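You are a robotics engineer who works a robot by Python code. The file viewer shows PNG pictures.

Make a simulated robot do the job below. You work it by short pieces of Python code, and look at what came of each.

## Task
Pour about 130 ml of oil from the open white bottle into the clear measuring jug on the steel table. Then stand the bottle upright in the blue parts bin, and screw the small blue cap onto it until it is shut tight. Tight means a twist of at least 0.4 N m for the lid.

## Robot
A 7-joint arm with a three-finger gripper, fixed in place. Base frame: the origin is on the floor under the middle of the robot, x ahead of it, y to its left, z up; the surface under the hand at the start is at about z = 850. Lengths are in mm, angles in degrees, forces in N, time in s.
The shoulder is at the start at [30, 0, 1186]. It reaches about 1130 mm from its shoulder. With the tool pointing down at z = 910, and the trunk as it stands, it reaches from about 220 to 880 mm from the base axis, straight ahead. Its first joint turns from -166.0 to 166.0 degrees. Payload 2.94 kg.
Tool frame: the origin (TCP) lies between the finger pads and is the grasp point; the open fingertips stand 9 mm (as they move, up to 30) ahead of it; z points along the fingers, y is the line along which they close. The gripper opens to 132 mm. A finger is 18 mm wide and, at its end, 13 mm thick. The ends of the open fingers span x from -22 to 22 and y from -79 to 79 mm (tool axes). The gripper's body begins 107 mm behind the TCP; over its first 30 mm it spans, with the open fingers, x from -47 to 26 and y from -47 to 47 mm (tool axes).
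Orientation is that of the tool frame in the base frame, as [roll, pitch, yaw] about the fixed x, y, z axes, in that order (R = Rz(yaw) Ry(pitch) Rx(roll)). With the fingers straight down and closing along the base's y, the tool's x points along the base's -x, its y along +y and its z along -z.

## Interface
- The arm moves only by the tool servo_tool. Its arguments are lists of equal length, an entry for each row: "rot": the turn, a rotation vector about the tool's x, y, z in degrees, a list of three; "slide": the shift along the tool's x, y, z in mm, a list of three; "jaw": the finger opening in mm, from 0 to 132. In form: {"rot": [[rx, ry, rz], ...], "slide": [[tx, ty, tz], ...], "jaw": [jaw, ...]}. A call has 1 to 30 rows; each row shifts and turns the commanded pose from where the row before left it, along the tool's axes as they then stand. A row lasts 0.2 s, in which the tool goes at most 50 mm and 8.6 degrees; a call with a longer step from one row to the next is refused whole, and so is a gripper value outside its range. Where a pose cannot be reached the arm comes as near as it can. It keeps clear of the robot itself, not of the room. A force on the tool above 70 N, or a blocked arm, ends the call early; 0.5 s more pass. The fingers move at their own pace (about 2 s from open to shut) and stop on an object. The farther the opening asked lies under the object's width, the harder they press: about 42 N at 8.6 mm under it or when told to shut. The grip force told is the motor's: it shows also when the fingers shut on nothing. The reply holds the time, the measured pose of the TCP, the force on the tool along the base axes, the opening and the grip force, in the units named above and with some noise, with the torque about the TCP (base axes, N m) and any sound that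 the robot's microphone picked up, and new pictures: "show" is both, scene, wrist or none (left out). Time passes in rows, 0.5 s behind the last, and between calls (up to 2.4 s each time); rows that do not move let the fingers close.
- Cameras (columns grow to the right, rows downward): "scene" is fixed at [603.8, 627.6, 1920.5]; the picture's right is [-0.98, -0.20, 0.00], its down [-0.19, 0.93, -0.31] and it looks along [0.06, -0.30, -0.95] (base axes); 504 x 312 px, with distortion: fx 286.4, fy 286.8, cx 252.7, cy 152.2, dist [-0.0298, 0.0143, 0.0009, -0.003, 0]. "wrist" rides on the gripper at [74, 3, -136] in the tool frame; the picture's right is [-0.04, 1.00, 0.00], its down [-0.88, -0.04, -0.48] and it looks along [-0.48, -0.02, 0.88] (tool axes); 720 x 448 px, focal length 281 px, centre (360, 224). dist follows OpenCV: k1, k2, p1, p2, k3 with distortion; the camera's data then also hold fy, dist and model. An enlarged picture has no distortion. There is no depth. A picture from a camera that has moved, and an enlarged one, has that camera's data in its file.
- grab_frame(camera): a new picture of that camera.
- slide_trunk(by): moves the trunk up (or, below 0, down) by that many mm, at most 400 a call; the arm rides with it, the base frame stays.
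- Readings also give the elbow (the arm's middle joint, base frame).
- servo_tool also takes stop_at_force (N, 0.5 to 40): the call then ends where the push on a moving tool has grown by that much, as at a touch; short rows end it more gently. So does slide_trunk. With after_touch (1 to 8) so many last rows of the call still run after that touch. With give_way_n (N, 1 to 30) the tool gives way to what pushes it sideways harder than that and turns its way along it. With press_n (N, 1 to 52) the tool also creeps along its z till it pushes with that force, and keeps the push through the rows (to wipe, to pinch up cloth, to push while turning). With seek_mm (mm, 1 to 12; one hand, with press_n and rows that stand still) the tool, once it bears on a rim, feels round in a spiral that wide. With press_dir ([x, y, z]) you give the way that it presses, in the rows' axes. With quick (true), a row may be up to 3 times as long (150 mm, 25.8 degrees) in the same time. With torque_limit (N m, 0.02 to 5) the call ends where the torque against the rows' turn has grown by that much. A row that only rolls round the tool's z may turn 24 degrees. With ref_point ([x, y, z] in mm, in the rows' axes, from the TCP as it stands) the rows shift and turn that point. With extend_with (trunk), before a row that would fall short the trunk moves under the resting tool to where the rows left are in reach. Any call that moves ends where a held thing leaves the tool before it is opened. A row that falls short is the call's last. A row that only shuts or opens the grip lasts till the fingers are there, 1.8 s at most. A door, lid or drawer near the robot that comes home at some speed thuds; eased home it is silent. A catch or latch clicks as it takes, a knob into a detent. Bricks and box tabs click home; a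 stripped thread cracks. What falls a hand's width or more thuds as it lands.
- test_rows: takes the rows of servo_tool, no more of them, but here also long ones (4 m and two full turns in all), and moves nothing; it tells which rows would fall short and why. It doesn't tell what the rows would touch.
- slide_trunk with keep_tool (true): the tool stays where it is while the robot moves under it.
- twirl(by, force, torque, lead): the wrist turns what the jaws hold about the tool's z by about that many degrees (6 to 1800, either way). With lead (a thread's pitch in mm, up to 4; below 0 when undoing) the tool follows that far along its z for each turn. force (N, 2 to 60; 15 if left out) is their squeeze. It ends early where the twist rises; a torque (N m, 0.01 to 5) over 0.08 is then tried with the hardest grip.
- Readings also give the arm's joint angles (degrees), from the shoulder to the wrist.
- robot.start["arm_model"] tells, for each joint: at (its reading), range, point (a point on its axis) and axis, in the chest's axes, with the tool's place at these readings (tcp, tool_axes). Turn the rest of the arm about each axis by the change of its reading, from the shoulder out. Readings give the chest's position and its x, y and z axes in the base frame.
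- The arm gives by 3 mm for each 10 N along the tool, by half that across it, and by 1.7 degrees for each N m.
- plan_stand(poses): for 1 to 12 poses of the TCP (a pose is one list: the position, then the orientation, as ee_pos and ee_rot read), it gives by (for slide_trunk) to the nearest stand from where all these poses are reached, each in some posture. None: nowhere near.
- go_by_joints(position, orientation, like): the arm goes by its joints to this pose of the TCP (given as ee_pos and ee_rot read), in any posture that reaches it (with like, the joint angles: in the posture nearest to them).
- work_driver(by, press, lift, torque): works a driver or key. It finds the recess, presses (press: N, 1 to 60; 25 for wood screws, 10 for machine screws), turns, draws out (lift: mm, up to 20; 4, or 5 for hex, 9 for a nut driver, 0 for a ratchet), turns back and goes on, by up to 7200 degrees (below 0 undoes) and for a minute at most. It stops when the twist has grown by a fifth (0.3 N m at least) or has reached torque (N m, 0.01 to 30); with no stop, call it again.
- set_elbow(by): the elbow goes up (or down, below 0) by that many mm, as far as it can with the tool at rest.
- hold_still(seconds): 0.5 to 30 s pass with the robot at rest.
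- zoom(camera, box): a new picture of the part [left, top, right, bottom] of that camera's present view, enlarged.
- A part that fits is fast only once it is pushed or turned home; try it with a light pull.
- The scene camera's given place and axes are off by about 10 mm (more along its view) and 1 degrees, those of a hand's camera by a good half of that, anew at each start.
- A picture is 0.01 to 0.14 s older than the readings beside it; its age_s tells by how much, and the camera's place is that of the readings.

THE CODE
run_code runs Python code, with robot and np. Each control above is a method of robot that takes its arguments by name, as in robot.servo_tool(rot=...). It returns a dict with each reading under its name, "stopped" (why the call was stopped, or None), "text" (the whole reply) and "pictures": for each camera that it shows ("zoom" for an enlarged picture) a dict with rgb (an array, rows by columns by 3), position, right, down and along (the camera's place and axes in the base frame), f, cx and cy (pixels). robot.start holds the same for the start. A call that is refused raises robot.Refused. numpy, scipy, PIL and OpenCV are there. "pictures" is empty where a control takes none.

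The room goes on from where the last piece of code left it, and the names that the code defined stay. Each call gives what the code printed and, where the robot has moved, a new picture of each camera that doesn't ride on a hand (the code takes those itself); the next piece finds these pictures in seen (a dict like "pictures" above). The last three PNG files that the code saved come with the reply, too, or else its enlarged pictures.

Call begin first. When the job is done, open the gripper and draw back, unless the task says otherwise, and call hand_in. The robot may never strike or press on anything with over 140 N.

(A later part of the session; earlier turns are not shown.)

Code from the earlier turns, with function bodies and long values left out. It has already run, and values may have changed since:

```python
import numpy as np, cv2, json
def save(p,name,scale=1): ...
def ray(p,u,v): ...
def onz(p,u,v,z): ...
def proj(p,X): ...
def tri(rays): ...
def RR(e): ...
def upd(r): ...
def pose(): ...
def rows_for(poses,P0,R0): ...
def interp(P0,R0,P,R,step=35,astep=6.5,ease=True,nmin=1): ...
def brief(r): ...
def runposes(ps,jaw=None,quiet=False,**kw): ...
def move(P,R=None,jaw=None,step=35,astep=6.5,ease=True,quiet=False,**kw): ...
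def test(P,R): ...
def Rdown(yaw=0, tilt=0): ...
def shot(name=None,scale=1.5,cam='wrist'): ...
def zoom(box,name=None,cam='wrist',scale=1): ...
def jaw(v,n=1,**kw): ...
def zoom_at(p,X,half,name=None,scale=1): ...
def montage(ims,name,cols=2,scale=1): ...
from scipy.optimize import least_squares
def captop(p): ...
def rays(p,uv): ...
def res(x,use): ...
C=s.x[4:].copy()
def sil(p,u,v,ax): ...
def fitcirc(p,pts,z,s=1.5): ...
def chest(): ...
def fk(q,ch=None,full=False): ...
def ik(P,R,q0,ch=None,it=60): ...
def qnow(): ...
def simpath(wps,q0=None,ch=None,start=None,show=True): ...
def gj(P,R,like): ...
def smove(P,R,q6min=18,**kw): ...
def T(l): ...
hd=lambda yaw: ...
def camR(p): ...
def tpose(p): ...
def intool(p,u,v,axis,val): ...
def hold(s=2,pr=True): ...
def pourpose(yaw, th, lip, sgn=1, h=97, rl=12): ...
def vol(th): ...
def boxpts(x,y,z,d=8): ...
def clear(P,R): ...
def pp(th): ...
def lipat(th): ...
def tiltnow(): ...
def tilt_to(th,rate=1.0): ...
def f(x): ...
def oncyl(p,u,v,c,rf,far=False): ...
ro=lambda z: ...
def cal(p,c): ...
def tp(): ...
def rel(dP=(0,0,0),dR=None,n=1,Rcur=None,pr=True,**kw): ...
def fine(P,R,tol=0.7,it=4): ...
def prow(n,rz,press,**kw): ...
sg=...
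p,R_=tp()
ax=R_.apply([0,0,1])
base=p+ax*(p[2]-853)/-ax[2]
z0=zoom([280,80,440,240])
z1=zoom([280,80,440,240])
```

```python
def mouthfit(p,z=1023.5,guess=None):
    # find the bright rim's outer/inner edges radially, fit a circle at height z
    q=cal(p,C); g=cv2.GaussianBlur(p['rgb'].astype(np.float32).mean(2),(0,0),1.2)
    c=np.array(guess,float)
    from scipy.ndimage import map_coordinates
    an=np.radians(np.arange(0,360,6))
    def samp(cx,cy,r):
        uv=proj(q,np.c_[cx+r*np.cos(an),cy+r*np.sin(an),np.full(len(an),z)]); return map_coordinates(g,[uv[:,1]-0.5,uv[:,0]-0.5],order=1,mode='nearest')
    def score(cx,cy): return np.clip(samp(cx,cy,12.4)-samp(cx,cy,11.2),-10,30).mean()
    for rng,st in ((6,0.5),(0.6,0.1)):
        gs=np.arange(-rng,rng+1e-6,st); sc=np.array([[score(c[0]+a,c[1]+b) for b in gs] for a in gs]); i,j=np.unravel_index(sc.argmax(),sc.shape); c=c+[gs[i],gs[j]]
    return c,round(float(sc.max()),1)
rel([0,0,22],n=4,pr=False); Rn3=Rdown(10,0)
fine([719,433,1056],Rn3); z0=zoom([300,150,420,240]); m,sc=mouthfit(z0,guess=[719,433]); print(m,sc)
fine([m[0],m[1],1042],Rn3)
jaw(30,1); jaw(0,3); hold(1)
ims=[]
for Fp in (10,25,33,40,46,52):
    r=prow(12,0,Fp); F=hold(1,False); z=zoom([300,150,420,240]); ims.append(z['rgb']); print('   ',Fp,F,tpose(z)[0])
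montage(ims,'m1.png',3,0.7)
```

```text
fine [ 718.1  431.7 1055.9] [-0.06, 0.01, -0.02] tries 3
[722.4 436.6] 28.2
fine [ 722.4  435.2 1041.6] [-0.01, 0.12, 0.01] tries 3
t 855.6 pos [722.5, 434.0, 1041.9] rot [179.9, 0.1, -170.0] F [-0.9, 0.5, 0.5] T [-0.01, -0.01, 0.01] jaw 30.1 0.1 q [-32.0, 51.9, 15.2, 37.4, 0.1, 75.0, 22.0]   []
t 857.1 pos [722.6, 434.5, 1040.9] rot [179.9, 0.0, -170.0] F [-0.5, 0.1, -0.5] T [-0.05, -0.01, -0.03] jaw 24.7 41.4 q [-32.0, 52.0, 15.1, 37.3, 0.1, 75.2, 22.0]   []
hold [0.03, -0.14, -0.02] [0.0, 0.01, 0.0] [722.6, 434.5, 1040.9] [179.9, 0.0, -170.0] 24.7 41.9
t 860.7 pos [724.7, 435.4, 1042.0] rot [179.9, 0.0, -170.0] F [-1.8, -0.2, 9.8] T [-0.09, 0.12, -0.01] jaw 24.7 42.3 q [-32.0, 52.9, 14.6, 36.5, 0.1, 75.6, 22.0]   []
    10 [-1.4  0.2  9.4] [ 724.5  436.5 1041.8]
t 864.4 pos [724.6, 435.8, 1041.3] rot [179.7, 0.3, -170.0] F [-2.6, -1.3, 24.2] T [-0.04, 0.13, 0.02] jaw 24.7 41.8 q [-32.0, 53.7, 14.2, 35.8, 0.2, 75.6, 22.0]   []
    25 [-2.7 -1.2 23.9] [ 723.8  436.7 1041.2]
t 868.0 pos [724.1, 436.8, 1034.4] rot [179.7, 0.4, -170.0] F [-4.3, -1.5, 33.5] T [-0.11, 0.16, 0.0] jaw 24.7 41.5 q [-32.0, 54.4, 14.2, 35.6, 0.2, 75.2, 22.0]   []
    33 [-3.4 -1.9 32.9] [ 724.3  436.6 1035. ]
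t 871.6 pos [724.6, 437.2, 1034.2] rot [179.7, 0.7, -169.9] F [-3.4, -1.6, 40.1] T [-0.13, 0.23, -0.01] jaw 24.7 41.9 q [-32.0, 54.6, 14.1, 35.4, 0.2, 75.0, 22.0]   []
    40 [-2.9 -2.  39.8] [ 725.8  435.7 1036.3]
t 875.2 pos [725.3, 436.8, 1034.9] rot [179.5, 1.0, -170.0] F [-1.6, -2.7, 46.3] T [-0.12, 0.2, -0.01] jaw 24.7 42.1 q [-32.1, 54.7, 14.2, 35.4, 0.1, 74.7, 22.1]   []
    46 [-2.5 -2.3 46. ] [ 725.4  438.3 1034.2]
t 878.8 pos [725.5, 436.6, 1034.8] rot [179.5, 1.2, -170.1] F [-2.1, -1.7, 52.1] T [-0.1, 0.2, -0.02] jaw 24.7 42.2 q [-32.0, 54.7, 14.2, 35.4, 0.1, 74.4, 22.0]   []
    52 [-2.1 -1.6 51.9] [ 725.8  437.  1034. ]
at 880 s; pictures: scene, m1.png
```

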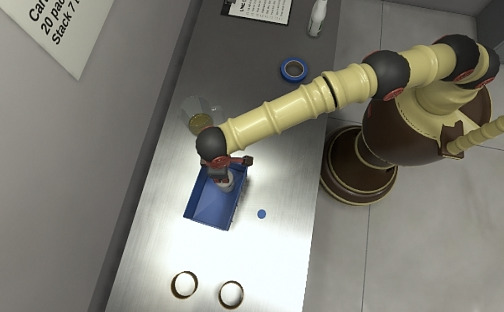

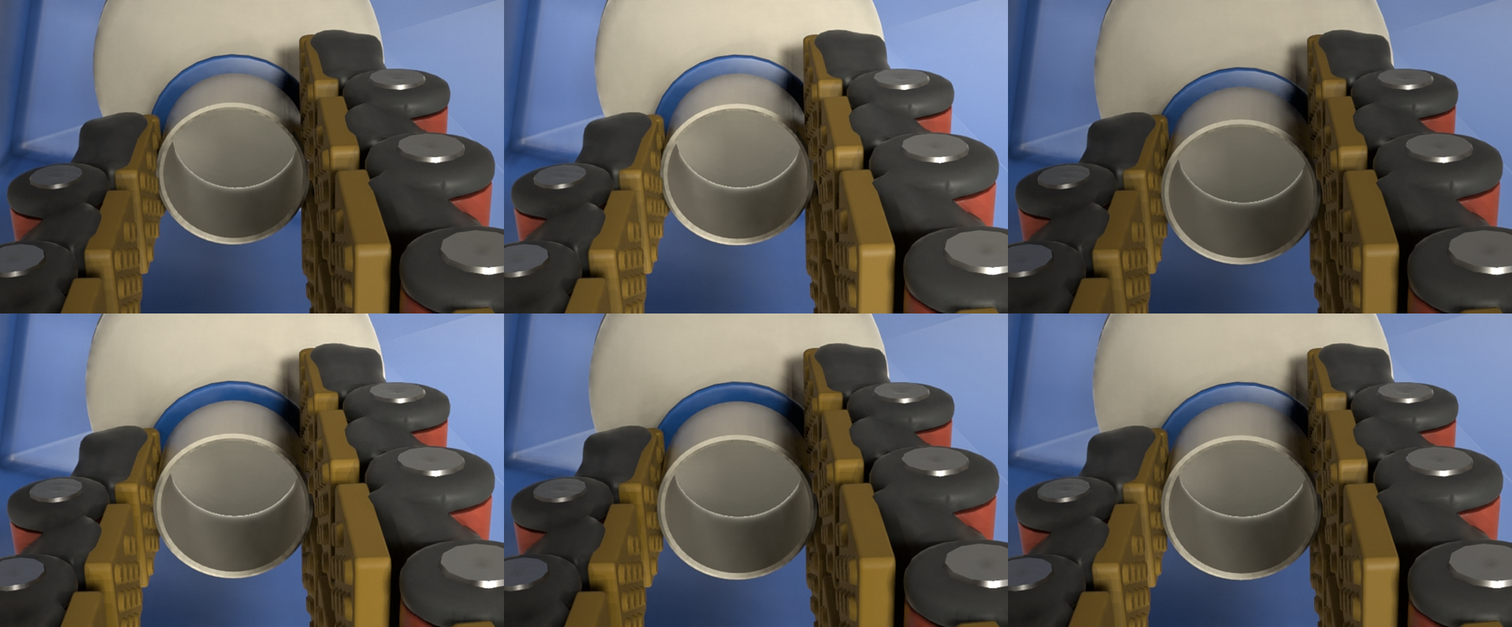

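```python
r=prow(14,0,2); jaw(28,2); jaw(44,1)
rel([0,0,12],n=3,pr=False)
fine([723,436,1046],Rn3)
a=shot('w1.png',2); A1=a
z0=zoom([300,150,420,240]); m,sc=mouthfit(z0,guess=[723,436]); print(m,sc)
ZC=zoom([230,20,490,182],'z1.png',scale=2)
```

```text
t 882.8 pos [724.3, 434.6, 1034.4] rot [179.7, 0.0, -170.1] F [0.8, 0.6, 2.1] T [0.1, -0.04, -0.01] jaw 24.7 42.0 q [-32.0, 52.2, 15.2, 37.7, 0.3, 74.2, 22.0]   []
t 884.1 pos [723.3, 436.3, 1032.8] rot [179.8, -0.1, -170.1] F [-0.3, 0.4, 0.5] T [-0.03, 0.01, 0.03] jaw 27.7 0.1 q [-32.0, 52.3, 15.2, 37.7, 0.2, 74.3, 22.0]   []
t 884.8 pos [723.0, 436.0, 1033.0] rot [180.0, -0.1, -170.1] F [0.4, 0.8, 0.1] T [0.0, 0.0, -0.05] jaw 44.0 0.2 q [-32.0, 52.4, 15.1, 37.6, 0.2, 74.4, 22.0]   []
fine [ 722.3  437.3 1044.3] [-0.0, -0.14, -0.07] tries 3
[722.5 436.6] 29.9
at 892 s; pictures: scene, w1.png, z1.png
```

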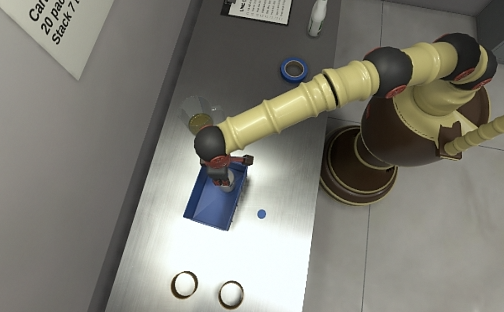

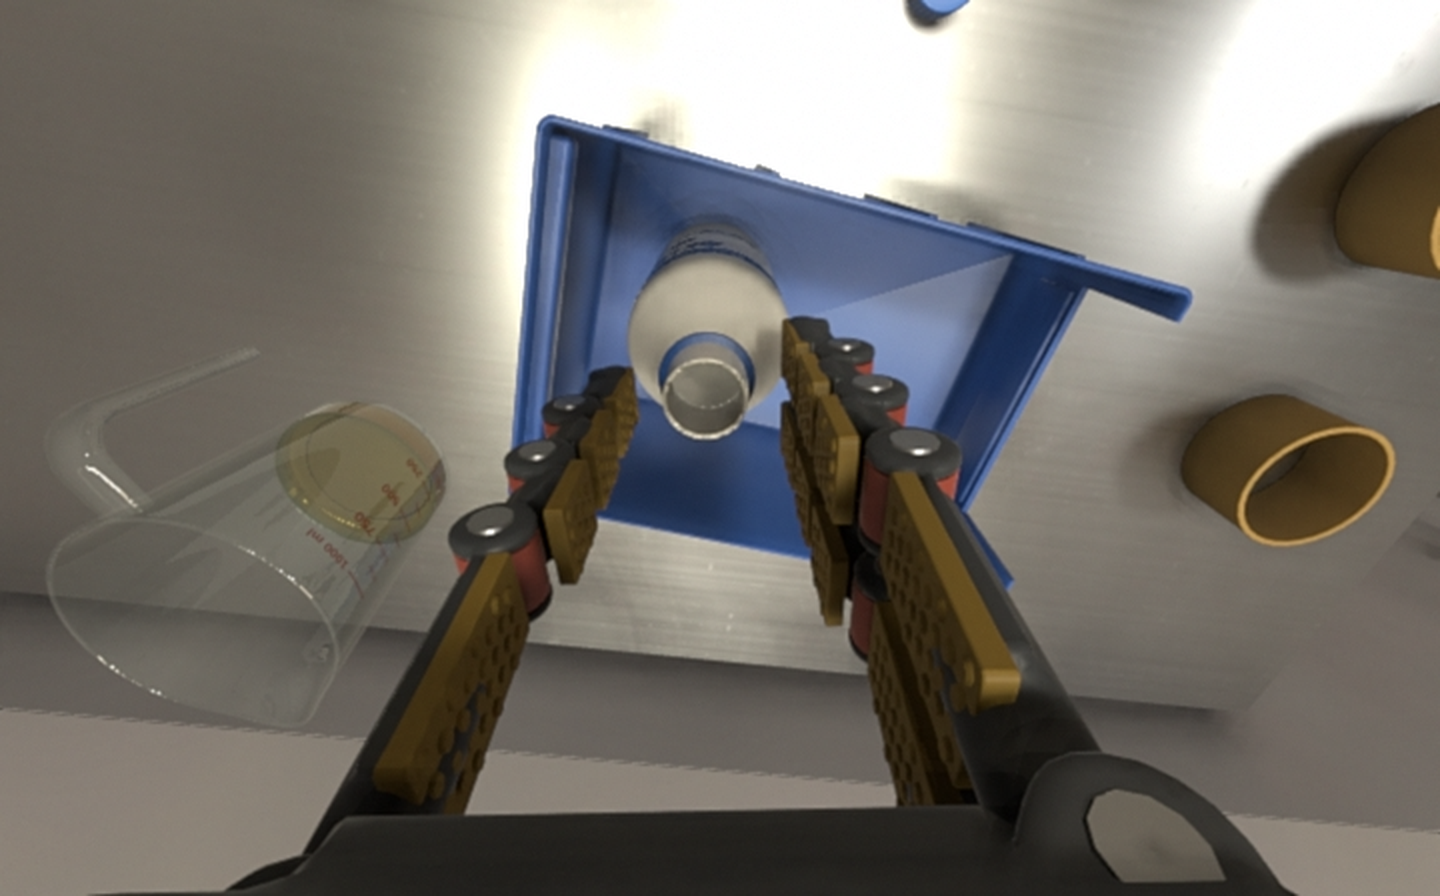

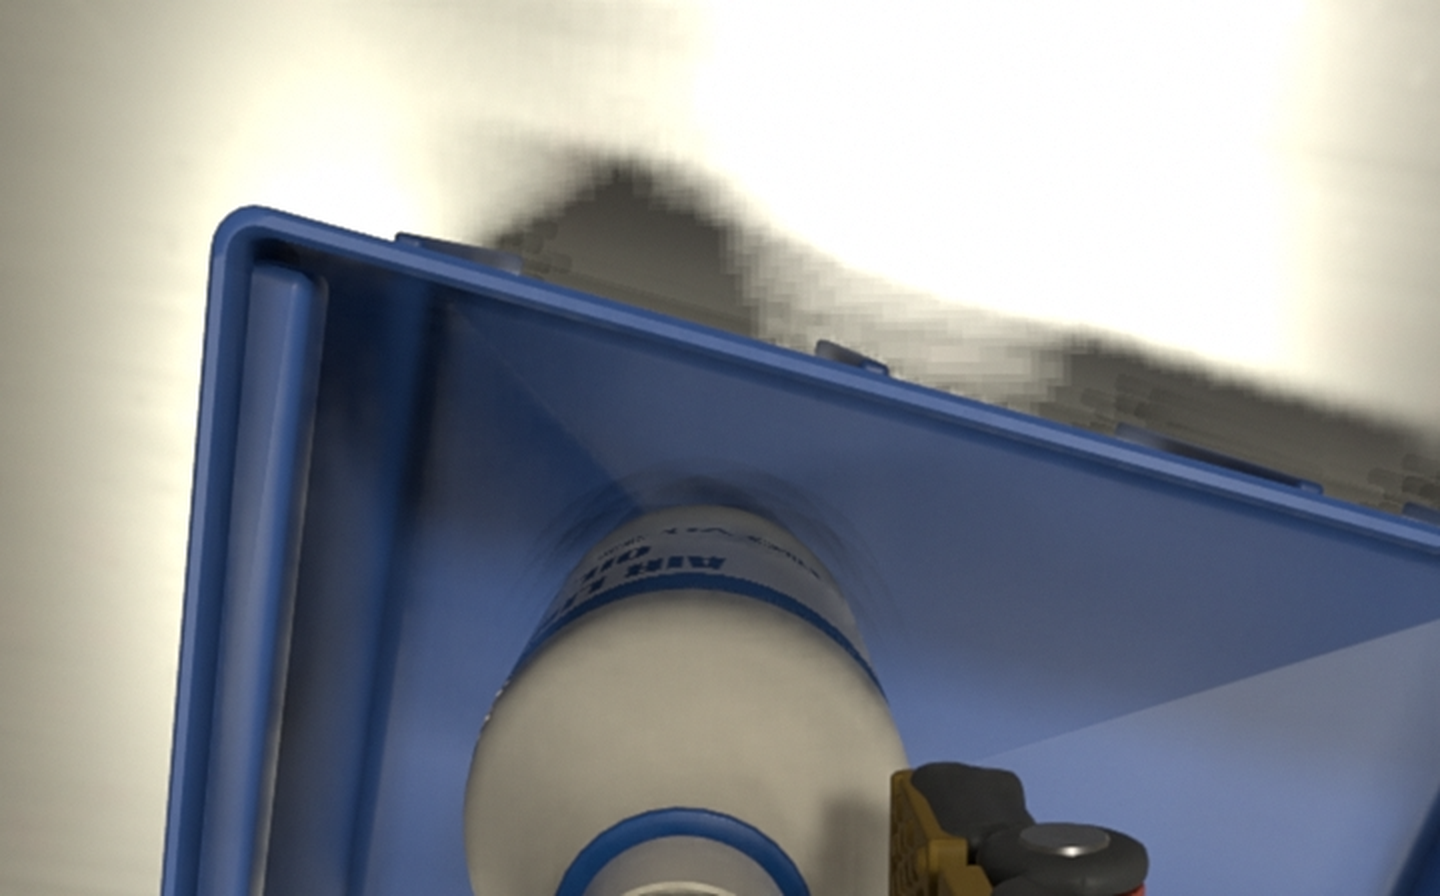

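```python
q=cal(ZC,C); K0=onz(q,253/2,240/2,975);K1=onz(q,1440/2,555/2,975);K2=onz(q,197/2,890/2,975)
ey=(K1-K0)/np.linalg.norm(K1-K0); ex=(K2-K0)/np.linalg.norm(K2-K0); print(K0,np.degrees(np.arctan2(ey[1],ey[0])),np.degrees(np.arctan2(ex[1],ex[0])), 'floor corner',onz(q,445/2,305/2,853))
ex=hd(-6);ey=hd(84)
BC=K0+ex*33+ey*33; print(BC)
fine([722.5,436.6,1040],Rn3,tol=1.2)
jaw(30,1); jaw(0,3)
rel([0,0,3],n=2,pr=False); hold(1)
p,_=tp(); d=BC-p; d[2]=0; print(d)
r=rel(d*0.8,n=12); hold(1); p,_=tp(); print(p)
z0=zoom([230,20,490,182])
d=BC-p; d[2]=0
r=rel(d,n=8); hold(2); p,_=tp(); print(p)
z1=zoom([230,20,490,182]); montage([z0['rgb'],z1['rgb']],'m1.png',2,1)
```

```text
[656.7 378.4 975. ] 84.21871263178903 -5.972235043198938 floor corner [663.5 381.4 853. ]
[692.9 407.8 975. ]
fine [ 723.1  436.5 1040.1] [-0.16, -0.16, 0.21] tries 3
t 897.4 pos [724.0, 436.5, 1041.2] rot [-179.7, -0.1, -170.3] F [-0.5, 0.3, -0.8] T [-0.02, 0.01, -0.01] jaw 30.3 0.1 q [-32.3, 52.4, 14.6, 37.4, -0.2, 75.2, 22.6]   []
t 899.0 pos [724.1, 436.6, 1040.9] rot [-179.7, -0.2, -170.3] F [0.3, -1.0, -0.1] T [-0.03, -0.01, 0.03] jaw 25.0 41.9 q [-32.3, 52.6, 14.5, 37.3, -0.2, 75.4, 22.6]   []
hold [-0.07, -0.04, -1.14] [0.02, 0.01, 0.03] [721.8, 436.8, 1042.1] [-179.7, -0.2, -170.3] 25.0 42.4
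[-28.7 -30.1   0. ]
t 903.5 pos [699.6, 412.8, 1041.9] rot [-179.7, -0.2, -170.3] F [0.9, 0.5, -1.7] T [0.04, 0.0, -0.02] jaw 25.0 42.1 q [-31.6, 44.1, 19.6, 45.7, -0.2, 70.3, 22.0]   []
hold [-0.01, 0.11, -1.28] [-0.01, -0.02, 0.02] [699.6, 413.0, 1041.9] [-179.7, -0.2, -170.3] 25.0 42.0
[ 699.9  411.  1042.6]
t 906.4 pos [694.3, 408.8, 1042.7] rot [-179.7, 0.0, -170.3] F [0.6, -0.2, -0.9] T [0.0, -0.14, 0.0] jaw 25.0 42.0 q [-31.7, 42.4, 20.5, 47.5, -0.3, 69.2, 22.2]   []
hold [0.73, -0.05, -0.85] [-0.02, -0.1, 0.02] [694.3, 408.9, 1042.5] [-179.6, 0.1, -170.3] 25.0 41.6
[ 693.6  409.9 1043.7]
at 908 s; pictures: scene, m1.png
```

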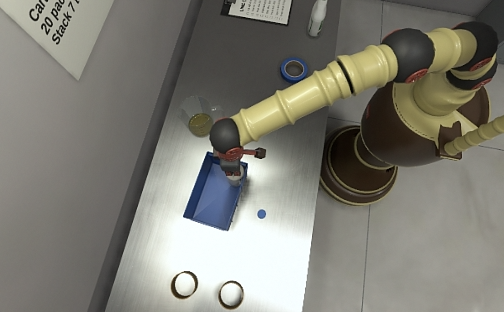

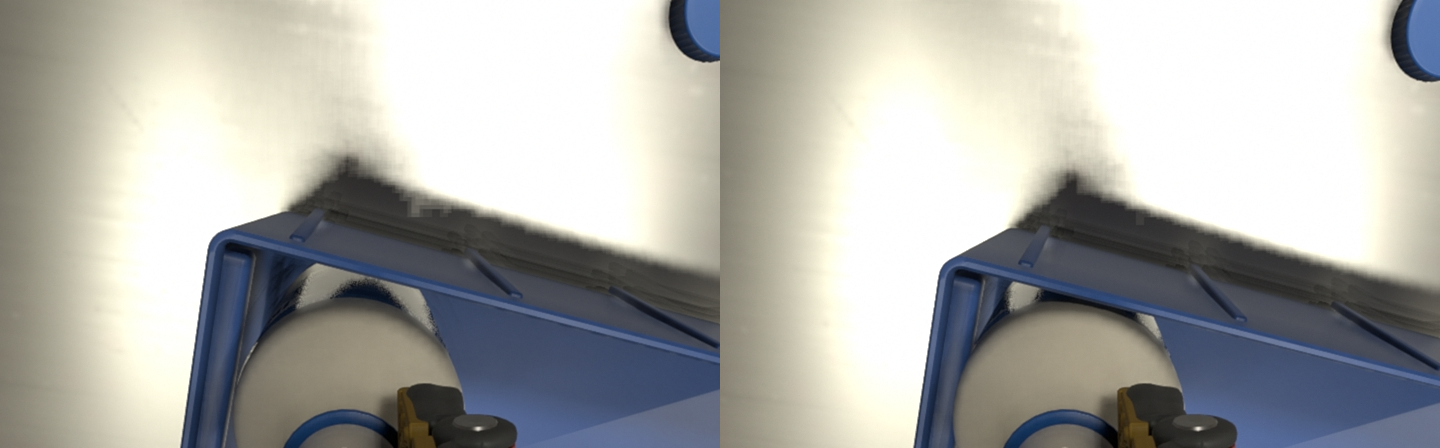

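```python
r=rel(-ey*3+ex*1.0,n=4); hold(2)
r=rel([0,0,-7],n=6,stop_at_force=3); hold(1)
jaw(28,2); jaw(44,1); hold(1)
rel([0,0,14],n=3,pr=False); hold(1,False)
z0=zoom([300,150,420,240]); m,sc=mouthfit(z0,guess=BC[:2]+[2,0]); print(m,sc)
a=shot('w1.png',2); ZC=zoom([230,60,490,222],'z1.png',scale=2)
```

```text
t 909.6 pos [694.8, 405.7, 1041.2] rot [-180.0, 0.1, -170.3] F [0.2, 0.7, -2.1] T [0.19, -0.1, -0.02] jaw 25.0 41.7 q [-31.5, 41.9, 20.9, 48.0, -0.1, 68.8, 21.8]   []
hold [0.23, 0.98, -1.44] [0.16, 0.02, -0.01] [693.5, 405.9, 1042.0] [179.9, 0.0, -170.3] 25.0 41.7
t 913.3 pos [693.2, 406.2, 1040.6] rot [-180.0, 0.1, -170.3] F [-0.1, 0.6, 0.4] T [0.16, -0.13, 0.01] jaw 25.0 41.1 q [-31.4, 41.9, 21.0, 48.1, -0.1, 68.4, 21.8] STOP: stopped in row 6: the force on the tool changed by as much as was asked; the commanded pose now lies on the row's line, as far along as the tool got []
hold [0.63, 1.3, 0.67] [0.23, -0.07, 0.03] [692.9, 405.2, 1038.5] [179.8, 0.1, -170.3] 25.0 41.3
t 915.3 pos [692.5, 405.0, 1038.4] rot [179.9, 0.0, -170.3] F [-0.7, -0.7, 0.1] T [0.03, 0.0, 0.0] jaw 27.9 0.3 q [-31.4, 41.8, 21.0, 48.2, 0.0, 68.5, 21.6]   []
t 916.2 pos [692.9, 405.1, 1038.3] rot [-180.0, -0.1, -170.3] F [0.5, -0.5, -0.2] T [-0.01, 0.01, 0.01] jaw 43.7 0.0 q [-31.3, 42.0, 20.9, 48.0, 0.0, 68.7, 21.6]   []
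hold [-0.18, -0.12, 0.01] [0.0, -0.01, 0.03] [692.9, 405.1, 1038.2] [-180.0, -0.1, -170.3] 43.7 0.0
[694.9 406.4] 30.0
at 919 s; pictures: scene, w1.png, z1.png
```

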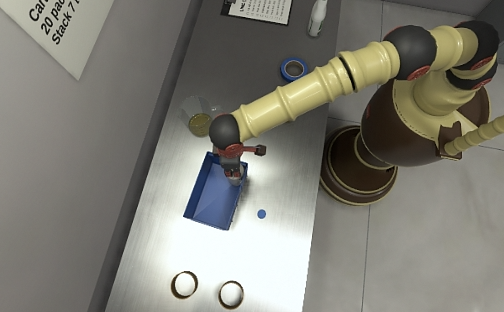

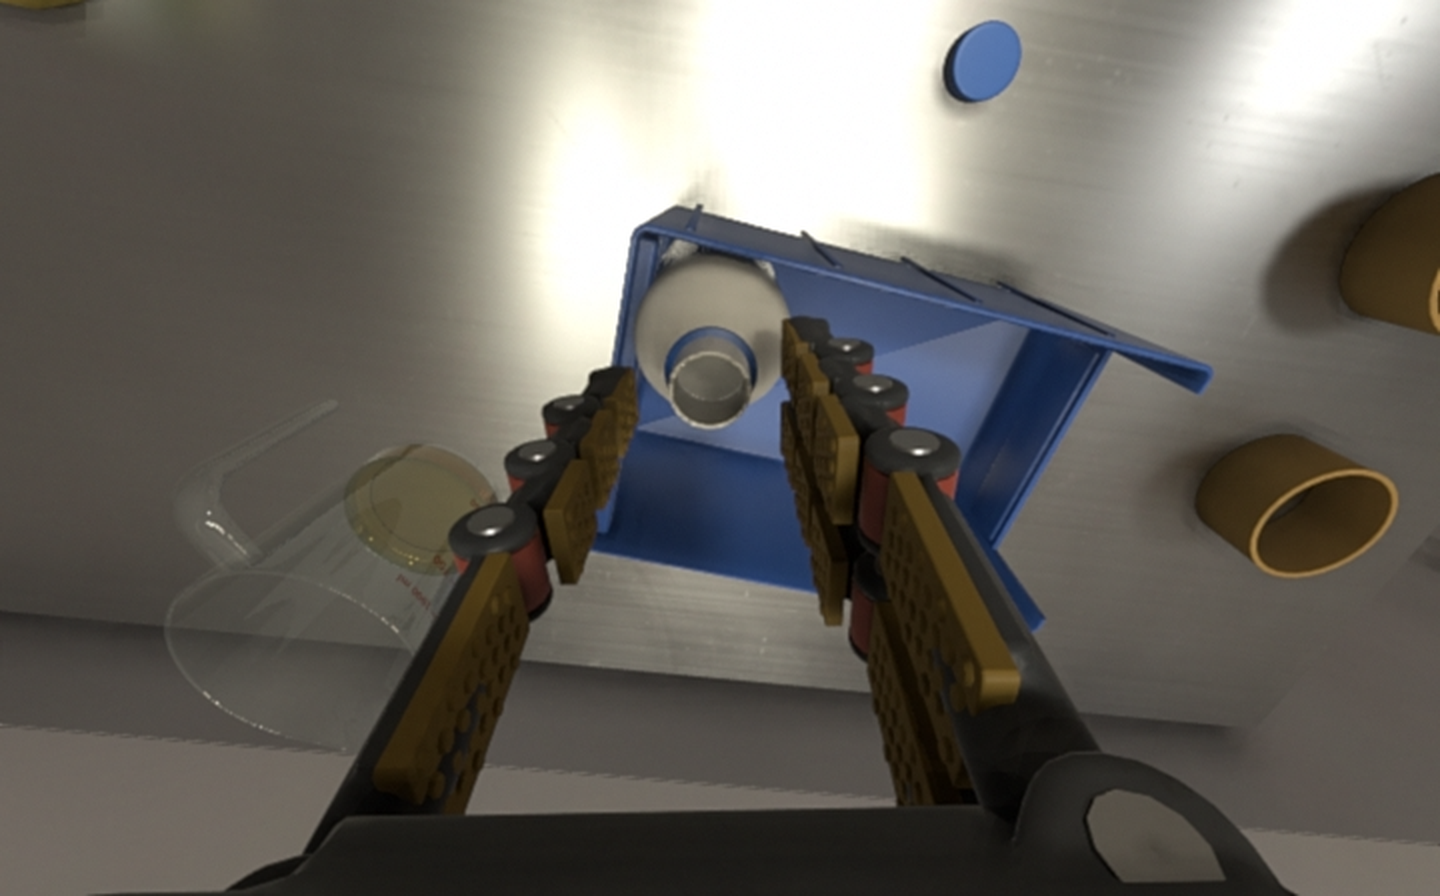

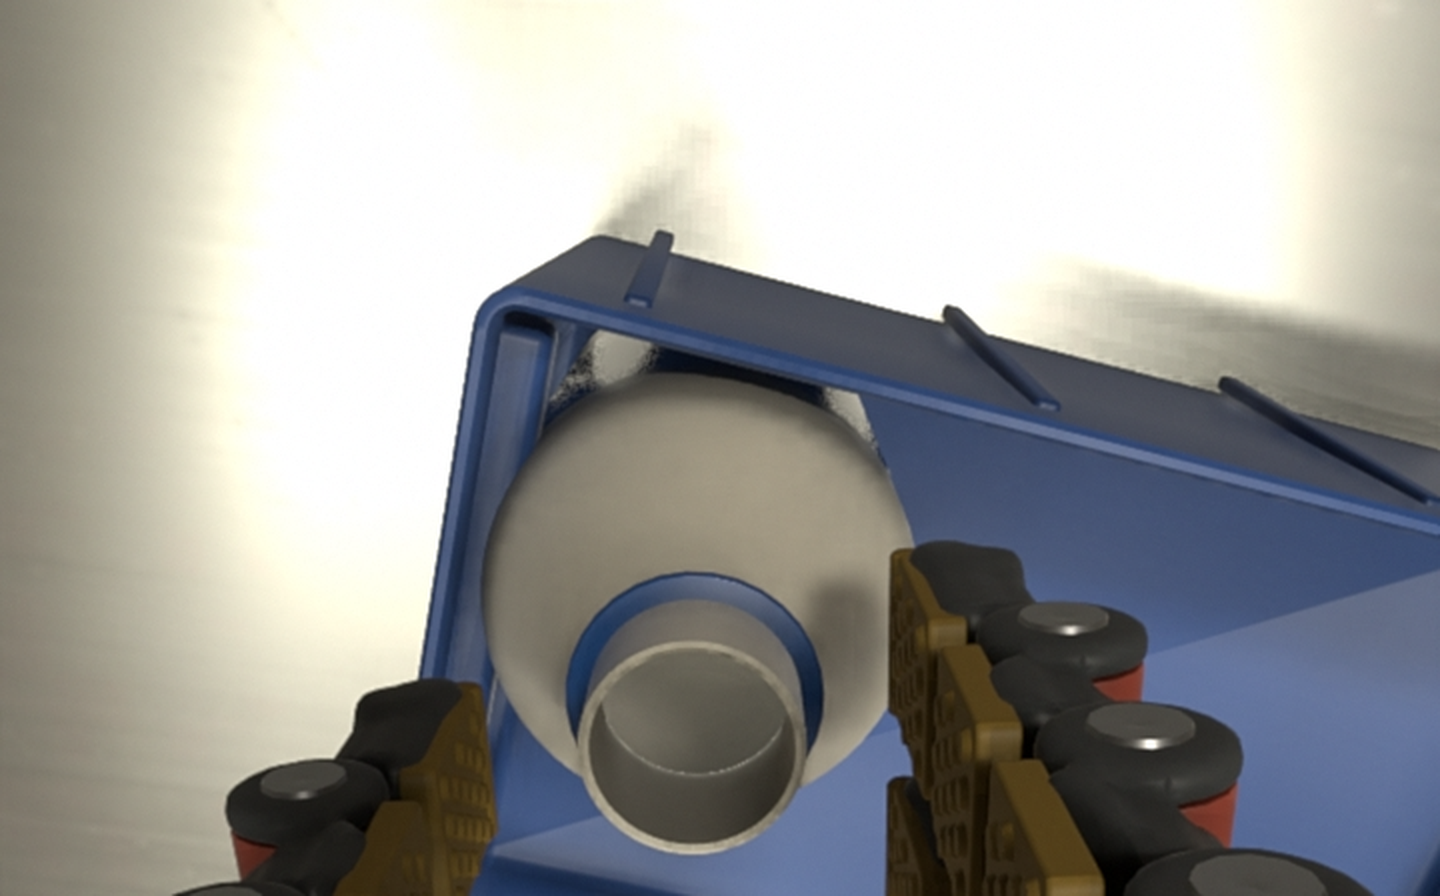

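```python
M1=m.copy()
smove([695,406,1075],Rn3,step=15,quiet=True)
smove([695,406,1075],Rdown(84,0),astep=8); hold(1,False)
z0=zoom([300,130,420,220]); m,sc=mouthfit(z0,guess=M1); print(m,sc)
M2=m.copy()
for zz_ in (1021,1023.5,1026): print(zz_,mouthfit(z0,z=zz_,guess=M1))
Rc=Rdown(84,0)
smove([575.7,521.5,1075],Rc,jaw=48)
smove([575.7,521.5,930],Rc,step=25); hold(1,False)
a=shot('w1.png'); zc_=zoom_at(a,[575.7,521.5,865],38,'z1.png')
def capfit(p,z):
    c=captop(p)[::4]; o,d=rays(cal(p,C),c); X=o+d*((z-o[2])/d[:,2])[:,None]
    f=least_squares(lambda y:np.linalg.norm(X[:,:2]-y[:2],axis=1)-y[2],np.r_[X[:,:2].mean(0),15],loss='soft_l1',f_scale=0.2); return np.round(f.x,2)
print(capfit(zc_,865).tolist())
```

```text
t 923.1 pos [694.0, 405.6, 1073.8] rot [-179.8, -0.1, -96.0] F [0.6, 0.3, -0.8] T [-0.02, -0.01, 0.03] jaw 43.7 0.1 q [-31.5, 41.8, 18.5, 47.3, -0.1, 72.0, -52.5]   []
[693.7 406.8] 30.0
1021 (array([693.8, 407.5]), 30.0)
1023.5 (array([693.7, 406.8]), 30.0)
1026 (array([693.5, 406.1]), 30.0)
t 926.0 pos [575.9, 523.0, 1077.3] rot [-179.9, 0.0, -95.6] F [-0.6, -0.9, -0.5] T [-0.02, 0.02, 0.0] jaw 47.8 0.0 q [-43.7, 36.5, 21.1, 52.9, 0.1, 69.0, -40.6]   []
t 928.8 pos [574.9, 521.8, 927.8] rot [179.7, 0.0, -96.2] F [0.7, 0.2, -0.2] T [0.03, -0.02, 0.03] jaw 47.8 0.1 q [-43.7, 43.5, 26.2, 53.4, 0.2, 56.7, -40.2]   []
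[577.73, 518.3, 12.39]
at 930 s; pictures: scene, w1.png, z1.png
```

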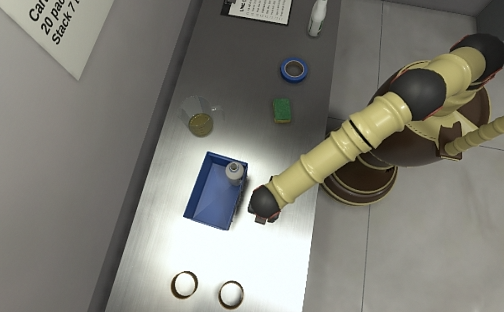

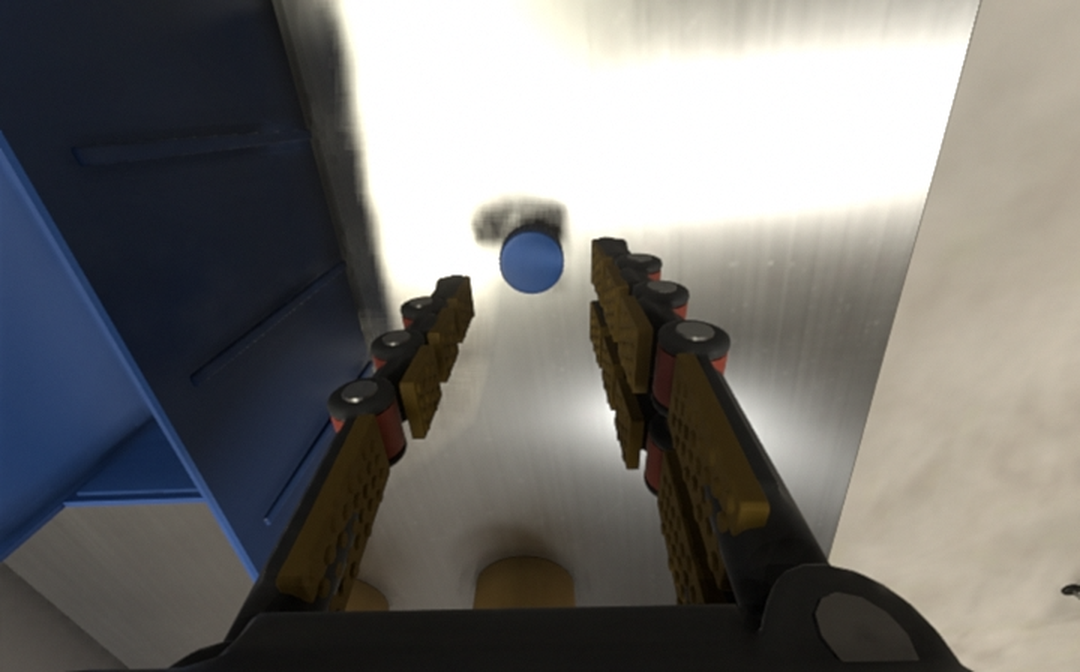

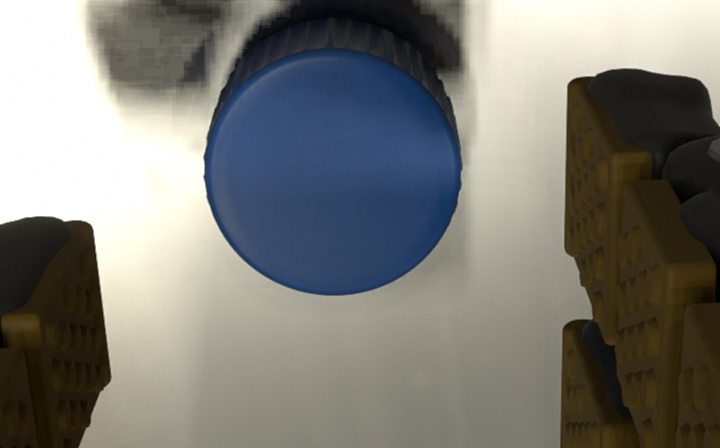

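```python
print(fitcirc(cal(zc_,C),[(205,172),(333,49),(461,172),(333,295),(242,259),(424,259)],865,1))
def captop(p):
    a=p['rgb'].astype(float); m=((a[...,2]-a[...,0]>22)&(a[...,2]>1.45*a[...,0])&(a[...,2]>55)).astype(np.uint8)
    m=cv2.morphologyEx(m,cv2.MORPH_OPEN,np.ones((7,7),np.uint8))
    cs,_=cv2.findContours(m,cv2.RETR_EXTERNAL,cv2.CHAIN_APPROX_NONE); c=max(cs,key=cv2.contourArea)[:,0].astype(float)
    return c+0.5
cf=capfit(zc_,865); print(cf.tolist())
CP=cf[:2]
move([CP[0],CP[1],900],Rc,step=10,quiet=True)
fine([CP[0],CP[1],888],Rc,tol=1)
jaw(35,1); jaw(0,3); hold(1)
ims=[]
for Fp in (10,20,26,32,38,45):
    r=prow(12,0,Fp); F=hold(1,False); z=zoom([300,150,420,240]); ims.append(z['rgb']); print('   ',Fp,F,tpose(z)[0])
    if tpose(z)[0][2]<882.5: break
montage(ims,'m1.png',3,0.7)
r=prow(12,0,2)
```

```text
(array([574.9, 519.9,  16. ]), 0.1)
[574.95, 519.83, 15.91]
fine [576.  519.7 887.6] [0.02, 0.03, 0.08] tries 2
t 935.5 pos [575.1, 519.3, 888.1] rot [179.9, -0.1, -96.0] F [0.3, -0.1, -0.1] T [-0.04, 0.0, 0.01] jaw 35.4 0.1 q [-43.6, 46.2, 27.2, 52.7, 0.2, 53.5, -40.6]   []
t 936.9 pos [574.5, 519.1, 887.9] rot [179.8, -0.1, -96.0] F [-0.5, 0.1, 0.0] T [0.01, -0.03, 0.01] jaw 31.0 41.6 q [-43.6, 46.1, 27.2, 52.8, 0.2, 53.6, -40.5]   []
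hold [0.02, 0.13, 0.09] [0.0, -0.03, -0.01] [574.5, 519.1, 887.9] [179.8, -0.1, -96.0] 31.0 42.0
t 940.5 pos [574.8, 519.9, 887.0] rot [179.8, -0.1, -96.0] F [-1.7, -2.6, 10.2] T [-0.04, 0.05, 0.0] jaw 31.0 41.9 q [-43.6, 46.7, 26.9, 52.3, 0.2, 53.9, -40.5]   []
    10 [-1.3 -2.4 10.4] [575.  520.4 887.8]
t 944.2 pos [574.8, 520.0, 886.9] rot [179.8, -0.1, -96.0] F [-4.0, -4.4, 21.8] T [-0.08, 0.1, 0.02] jaw 31.0 42.1 q [-43.6, 47.4, 26.6, 51.7, 0.2, 54.2, -40.6]   []
    20 [-4.3 -4.7 21.3] [575.2 520.5 887.8]
t 947.8 pos [575.0, 520.1, 886.9] rot [179.8, -0.1, -96.0] F [-6.3, -5.3, 26.5] T [-0.17, 0.16, 0.0] jaw 31.0 41.9 q [-43.6, 47.8, 26.4, 51.4, 0.2, 54.5, -40.6]   []
    26 [-6.  -6.6 25.5] [575.3 520.6 887.8]
t 951.4 pos [575.2, 520.3, 886.9] rot [179.8, -0.1, -96.0] F [-8.1, -8.7, 32.4] T [-0.22, 0.23, 0.01] jaw 31.0 41.7 q [-43.6, 48.2, 26.2, 51.0, 0.1, 54.8, -40.5]   []
    32 [-7.9 -8.6 32.6] [575.6 520.5 887.2]
t 955.0 pos [575.9, 521.2, 886.8] rot [179.8, -0.1, -96.0] F [-9.1, -10.6, 37.5] T [-0.24, 0.28, 0.02] jaw 31.0 41.4 q [-43.6, 48.5, 26.0, 50.7, 0.1, 54.9, -40.5]   []
    38 [-8.8 -9.3 37.3] [575.8 520.8 887.2]
t 958.7 pos [576.0, 521.3, 886.8] rot [179.9, 0.0, -95.9] F [-7.2, -7.7, 44.3] T [-0.28, 0.38, 0.04] jaw 31.0 41.4 q [-43.6, 48.7, 26.0, 50.6, 0.2, 54.8, -40.6]   []
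    45 [-7.8 -8.5 43.9] [576.1 520.9 887.7]
t 962.3 pos [575.5, 519.6, 886.0] rot [179.9, -0.1, -95.9] F [0.8, 0.5, 2.7] T [0.04, -0.03, 0.01] jaw 31.0 41.5 q [-43.6, 46.3, 27.0, 52.8, 0.2, 53.5, -40.5]   []
at 962 s; pictures: scene, m1.png
```

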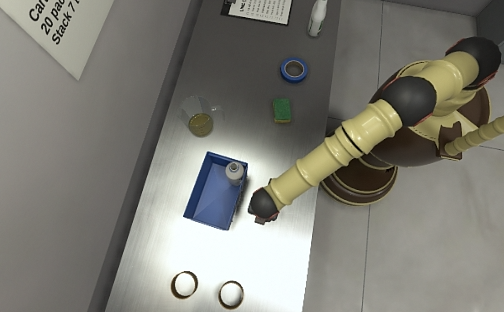

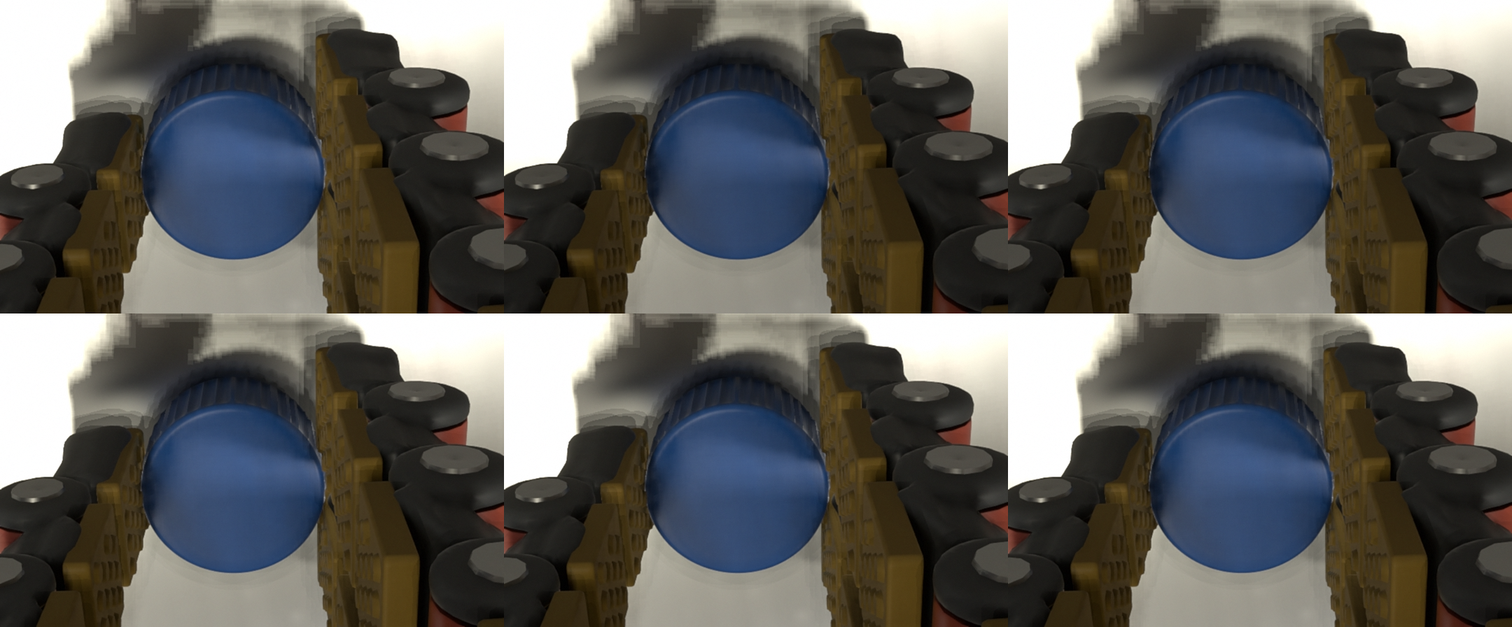

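```python
jaw(36,2); hold(0.5,False); z=zoom([300,150,420,240]); cf=capfit(z,865); print(cf.tolist())
jaw(42,1)
fine([cf[0],cf[1],883.5],Rc,tol=0.9)
jaw(35,1); jaw(0,3); hold(1)
z=zoom([300,150,420,240]); Pg,Rg=tpose(z); cf=capfit(z,865); CT=Rg.inv().apply(np.r_[cf[:2],865]-Pg); print(Pg,cf.tolist(),'cap top in tool',CT,'up in tool',np.round(Rg.inv().apply([0,0,1]),4).tolist())
Cg=z
rel([0,0,30],n=5); hold(2)
z1=zoom([300,150,420,240]); montage([z['rgb'],z1['rgb']],'m1.png',2,1)
```

```text
t 963.4 pos [573.6, 518.7, 886.1] rot [179.8, -0.1, -95.9] F [0.2, 0.3, 0.1] T [0.0, 0.0, 0.01] jaw 35.6 0.1 q [-43.6, 46.3, 27.1, 52.9, 0.2, 53.4, -40.5]   []
[574.92, 521.44, 15.96]
t 964.8 pos [575.5, 519.8, 884.7] rot [179.8, -0.1, -96.1] F [0.2, 0.4, 0.2] T [0.02, 0.03, 0.0] jaw 41.9 0.1 q [-43.6, 46.5, 27.0, 52.7, 0.2, 53.6, -40.5]   []
fine [574.6 521.7 883.3] [-0.18, -0.14, -0.01] tries 2
t 969.1 pos [574.7, 522.3, 883.1] rot [-179.9, -0.2, -95.9] F [-0.6, 0.5, 0.3] T [0.02, 0.0, 0.01] jaw 34.6 0.2 q [-43.8, 46.7, 27.0, 52.6, -0.2, 53.3, -40.1]   []
t 970.7 pos [575.1, 522.3, 882.8] rot [180.0, -0.2, -95.9] F [0.9, -0.3, -0.4] T [-0.02, 0.02, 0.03] jaw 30.4 42.0 q [-43.8, 46.8, 27.0, 52.5, -0.2, 53.5, -40.1]   []
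hold [-0.03, 0.01, -0.13] [-0.02, 0.01, 0.02] [575.1, 522.3, 882.8] [180.0, -0.2, -95.9] 30.4 41.8
[576.2 520.3 883.8] [575.71, 520.84, 16.0] cap top in tool [-0.6  0.5 18.8] up in tool [0.0052, -0.0008, -1.0]
t 973.3 pos [573.5, 521.1, 913.4] rot [180.0, -0.2, -95.9] F [-0.8, -0.3, -0.7] T [-0.02, -0.03, 0.0] jaw 30.4 41.8 q [-43.8, 44.4, 26.3, 53.5, -0.2, 55.5, -40.2]   []
hold [0.01, -0.14, -0.01] [-0.01, 0.01, -0.01] [573.3, 520.8, 913.4] [180.0, -0.2, -95.9] 30.4 42.5
at 975 s; pictures: scene, m1.png
```

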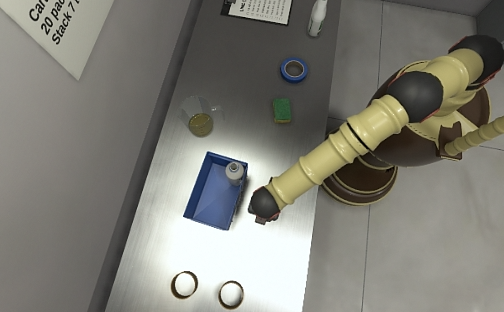

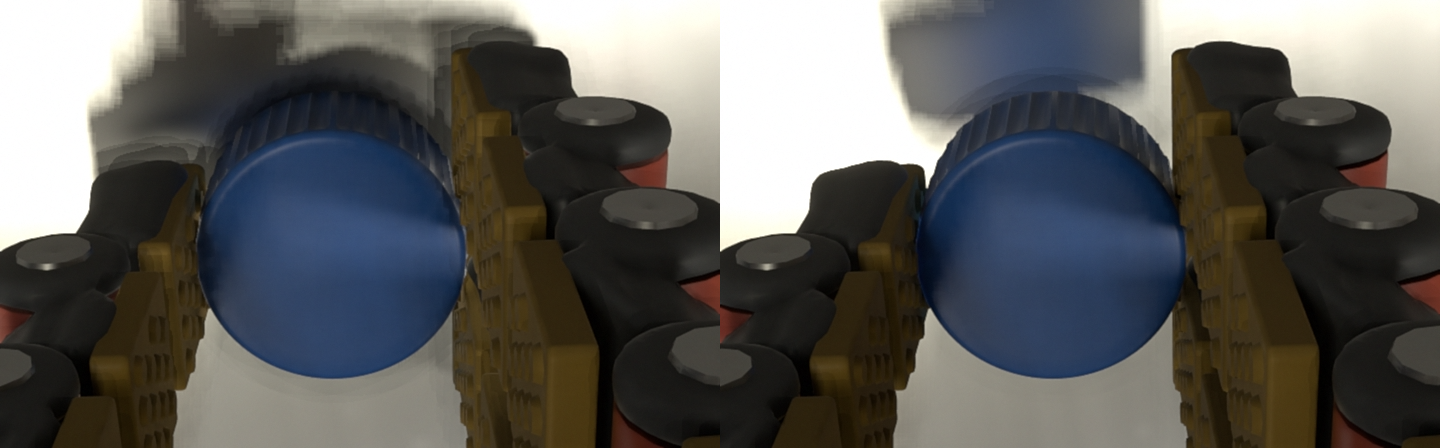

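```python
smove([575,520,1110],Rc,step=30,quiet=True)
MM=(M1+M2)/2; Rs=Rdown(180,0)
smove([MM[0],MM[1],1110],Rdown(120,0),step=25,quiet=True)
smove([MM[0],MM[1],1110],Rs,astep=8); hold(1,False)
z0=zoom([300,130,420,220]); m,sc=mouthfit(z0,guess=MM); print(m,sc,MM)
M3=m.copy(); MM=(M1+M2+M3)/3
tgt=np.r_[MM,0]-Rs.apply(CT*[1,1,0]); 
move([tgt[0],tgt[1],1068],Rs,step=10,quiet=True); fine([tgt[0],tgt[1],1066],Rs,tol=0.8)
z1=zoom([300,130,420,240]); montage([z0['rgb'],z1['rgb']],'m1.png',2,1)
zoom([210,145,260,195],'z1.png',cam='scene',scale=2); print(tgt)
```

```text
t 982.0 pos [694.1, 406.2, 1110.7] rot [179.8, -0.2, -0.1] F [-0.1, 0.2, -0.2] T [0.03, 0.01, 0.04] jaw 30.4 41.7 q [-31.4, 41.4, 15.4, 47.7, -0.1, 75.0, -148.5]   []
[696.  405.8] 20.5 [694.3 406.6]
fine [ 696.   408.3 1066.7] [0.28, -0.21, 0.47] tries 3
[695.5 406.9   0. ]
at 991 s; pictures: scene, m1.png, z1.png
```

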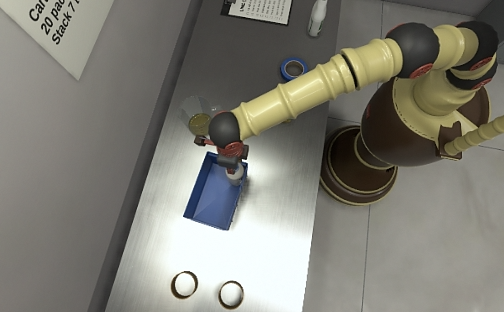

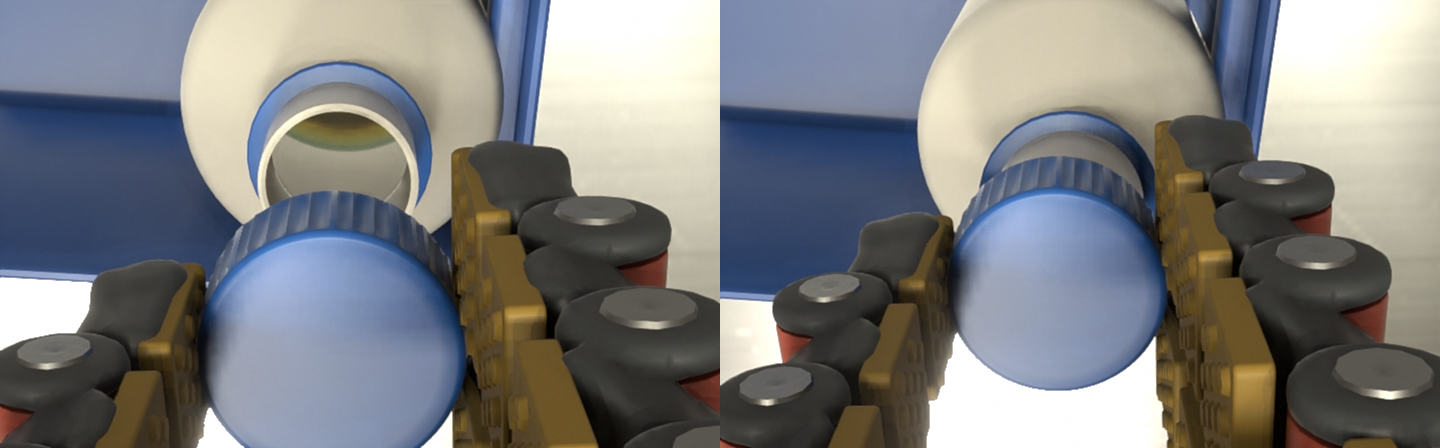

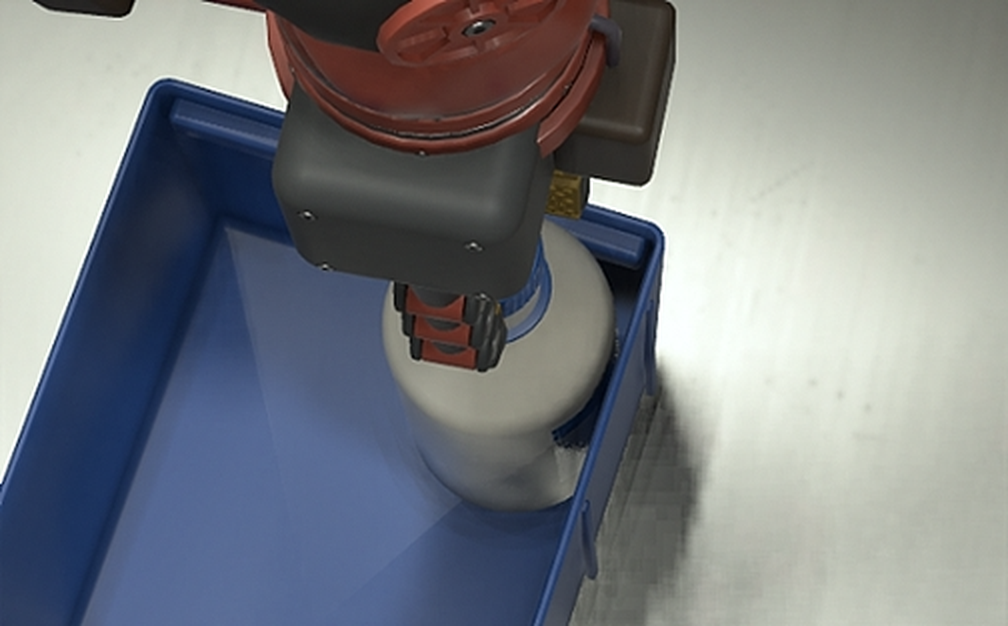

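```python
from scipy.ndimage import map_coordinates
def ringfit(p,guess,z=1007.,rfix=None,span=62):
    q=cal(p,C); a=p['rgb'].astype(np.float32); g=cv2.GaussianBlur((a[...,2]-a[...,0])/(a.mean(2)+20),(0,0),1.0)
    c=np.array(guess[:2],float); d=q['position'][:2]-c; a0=np.arctan2(d[1],d[0]); pts=[]
    rr=np.arange(13.0,20,0.05)
    for an in a0+np.radians(np.arange(-span,span+1,4)):
        X=np.c_[c[0]+rr*np.cos(an),c[1]+rr*np.sin(an),np.full(len(rr),z)]; uv=proj(q,X); v=map_coordinates(g,[uv[:,1]-0.5,uv[:,0]-0.5],order=1,mode='nearest')
        k=np.where(v>0.12)[0]
        if len(k) and k[-1]<len(rr)-2: pts.append(X[k[-1],:2])
    pts=np.array(pts)
    f=least_squares(lambda y:np.linalg.norm(pts-y[:2],axis=1)-(rfix or y[2]),np.r_[c,16],loss='soft_l1',f_scale=0.15)
    return f.x,float(np.median(np.abs(f.fun))),len(pts)
x,e,n=ringfit(z0,MM,span=80); print(np.round(x,2).tolist(),e,n,'mouth',M3)
RR_=x[2]; 
def offset():
    z=zoom([300,130,420,240]); x,e,n=ringfit(z,MM,rfix=RR_); P,R=tpose(z); cb=P+R.apply(CT+[0,0,15])
    return x[:2]-cb[:2],P,R,z,e
d,P,R,z,e=offset(); print(d,P,e)
```

```text
[696.18, 405.21, 15.97] 0.027099664953308178 41 mouth [696.  405.8]
[ 0.4 -1.3] [ 696.   408.3 1066.7] 0.022048349859866256
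at 991 s; pictures: 681_zoom.png
```

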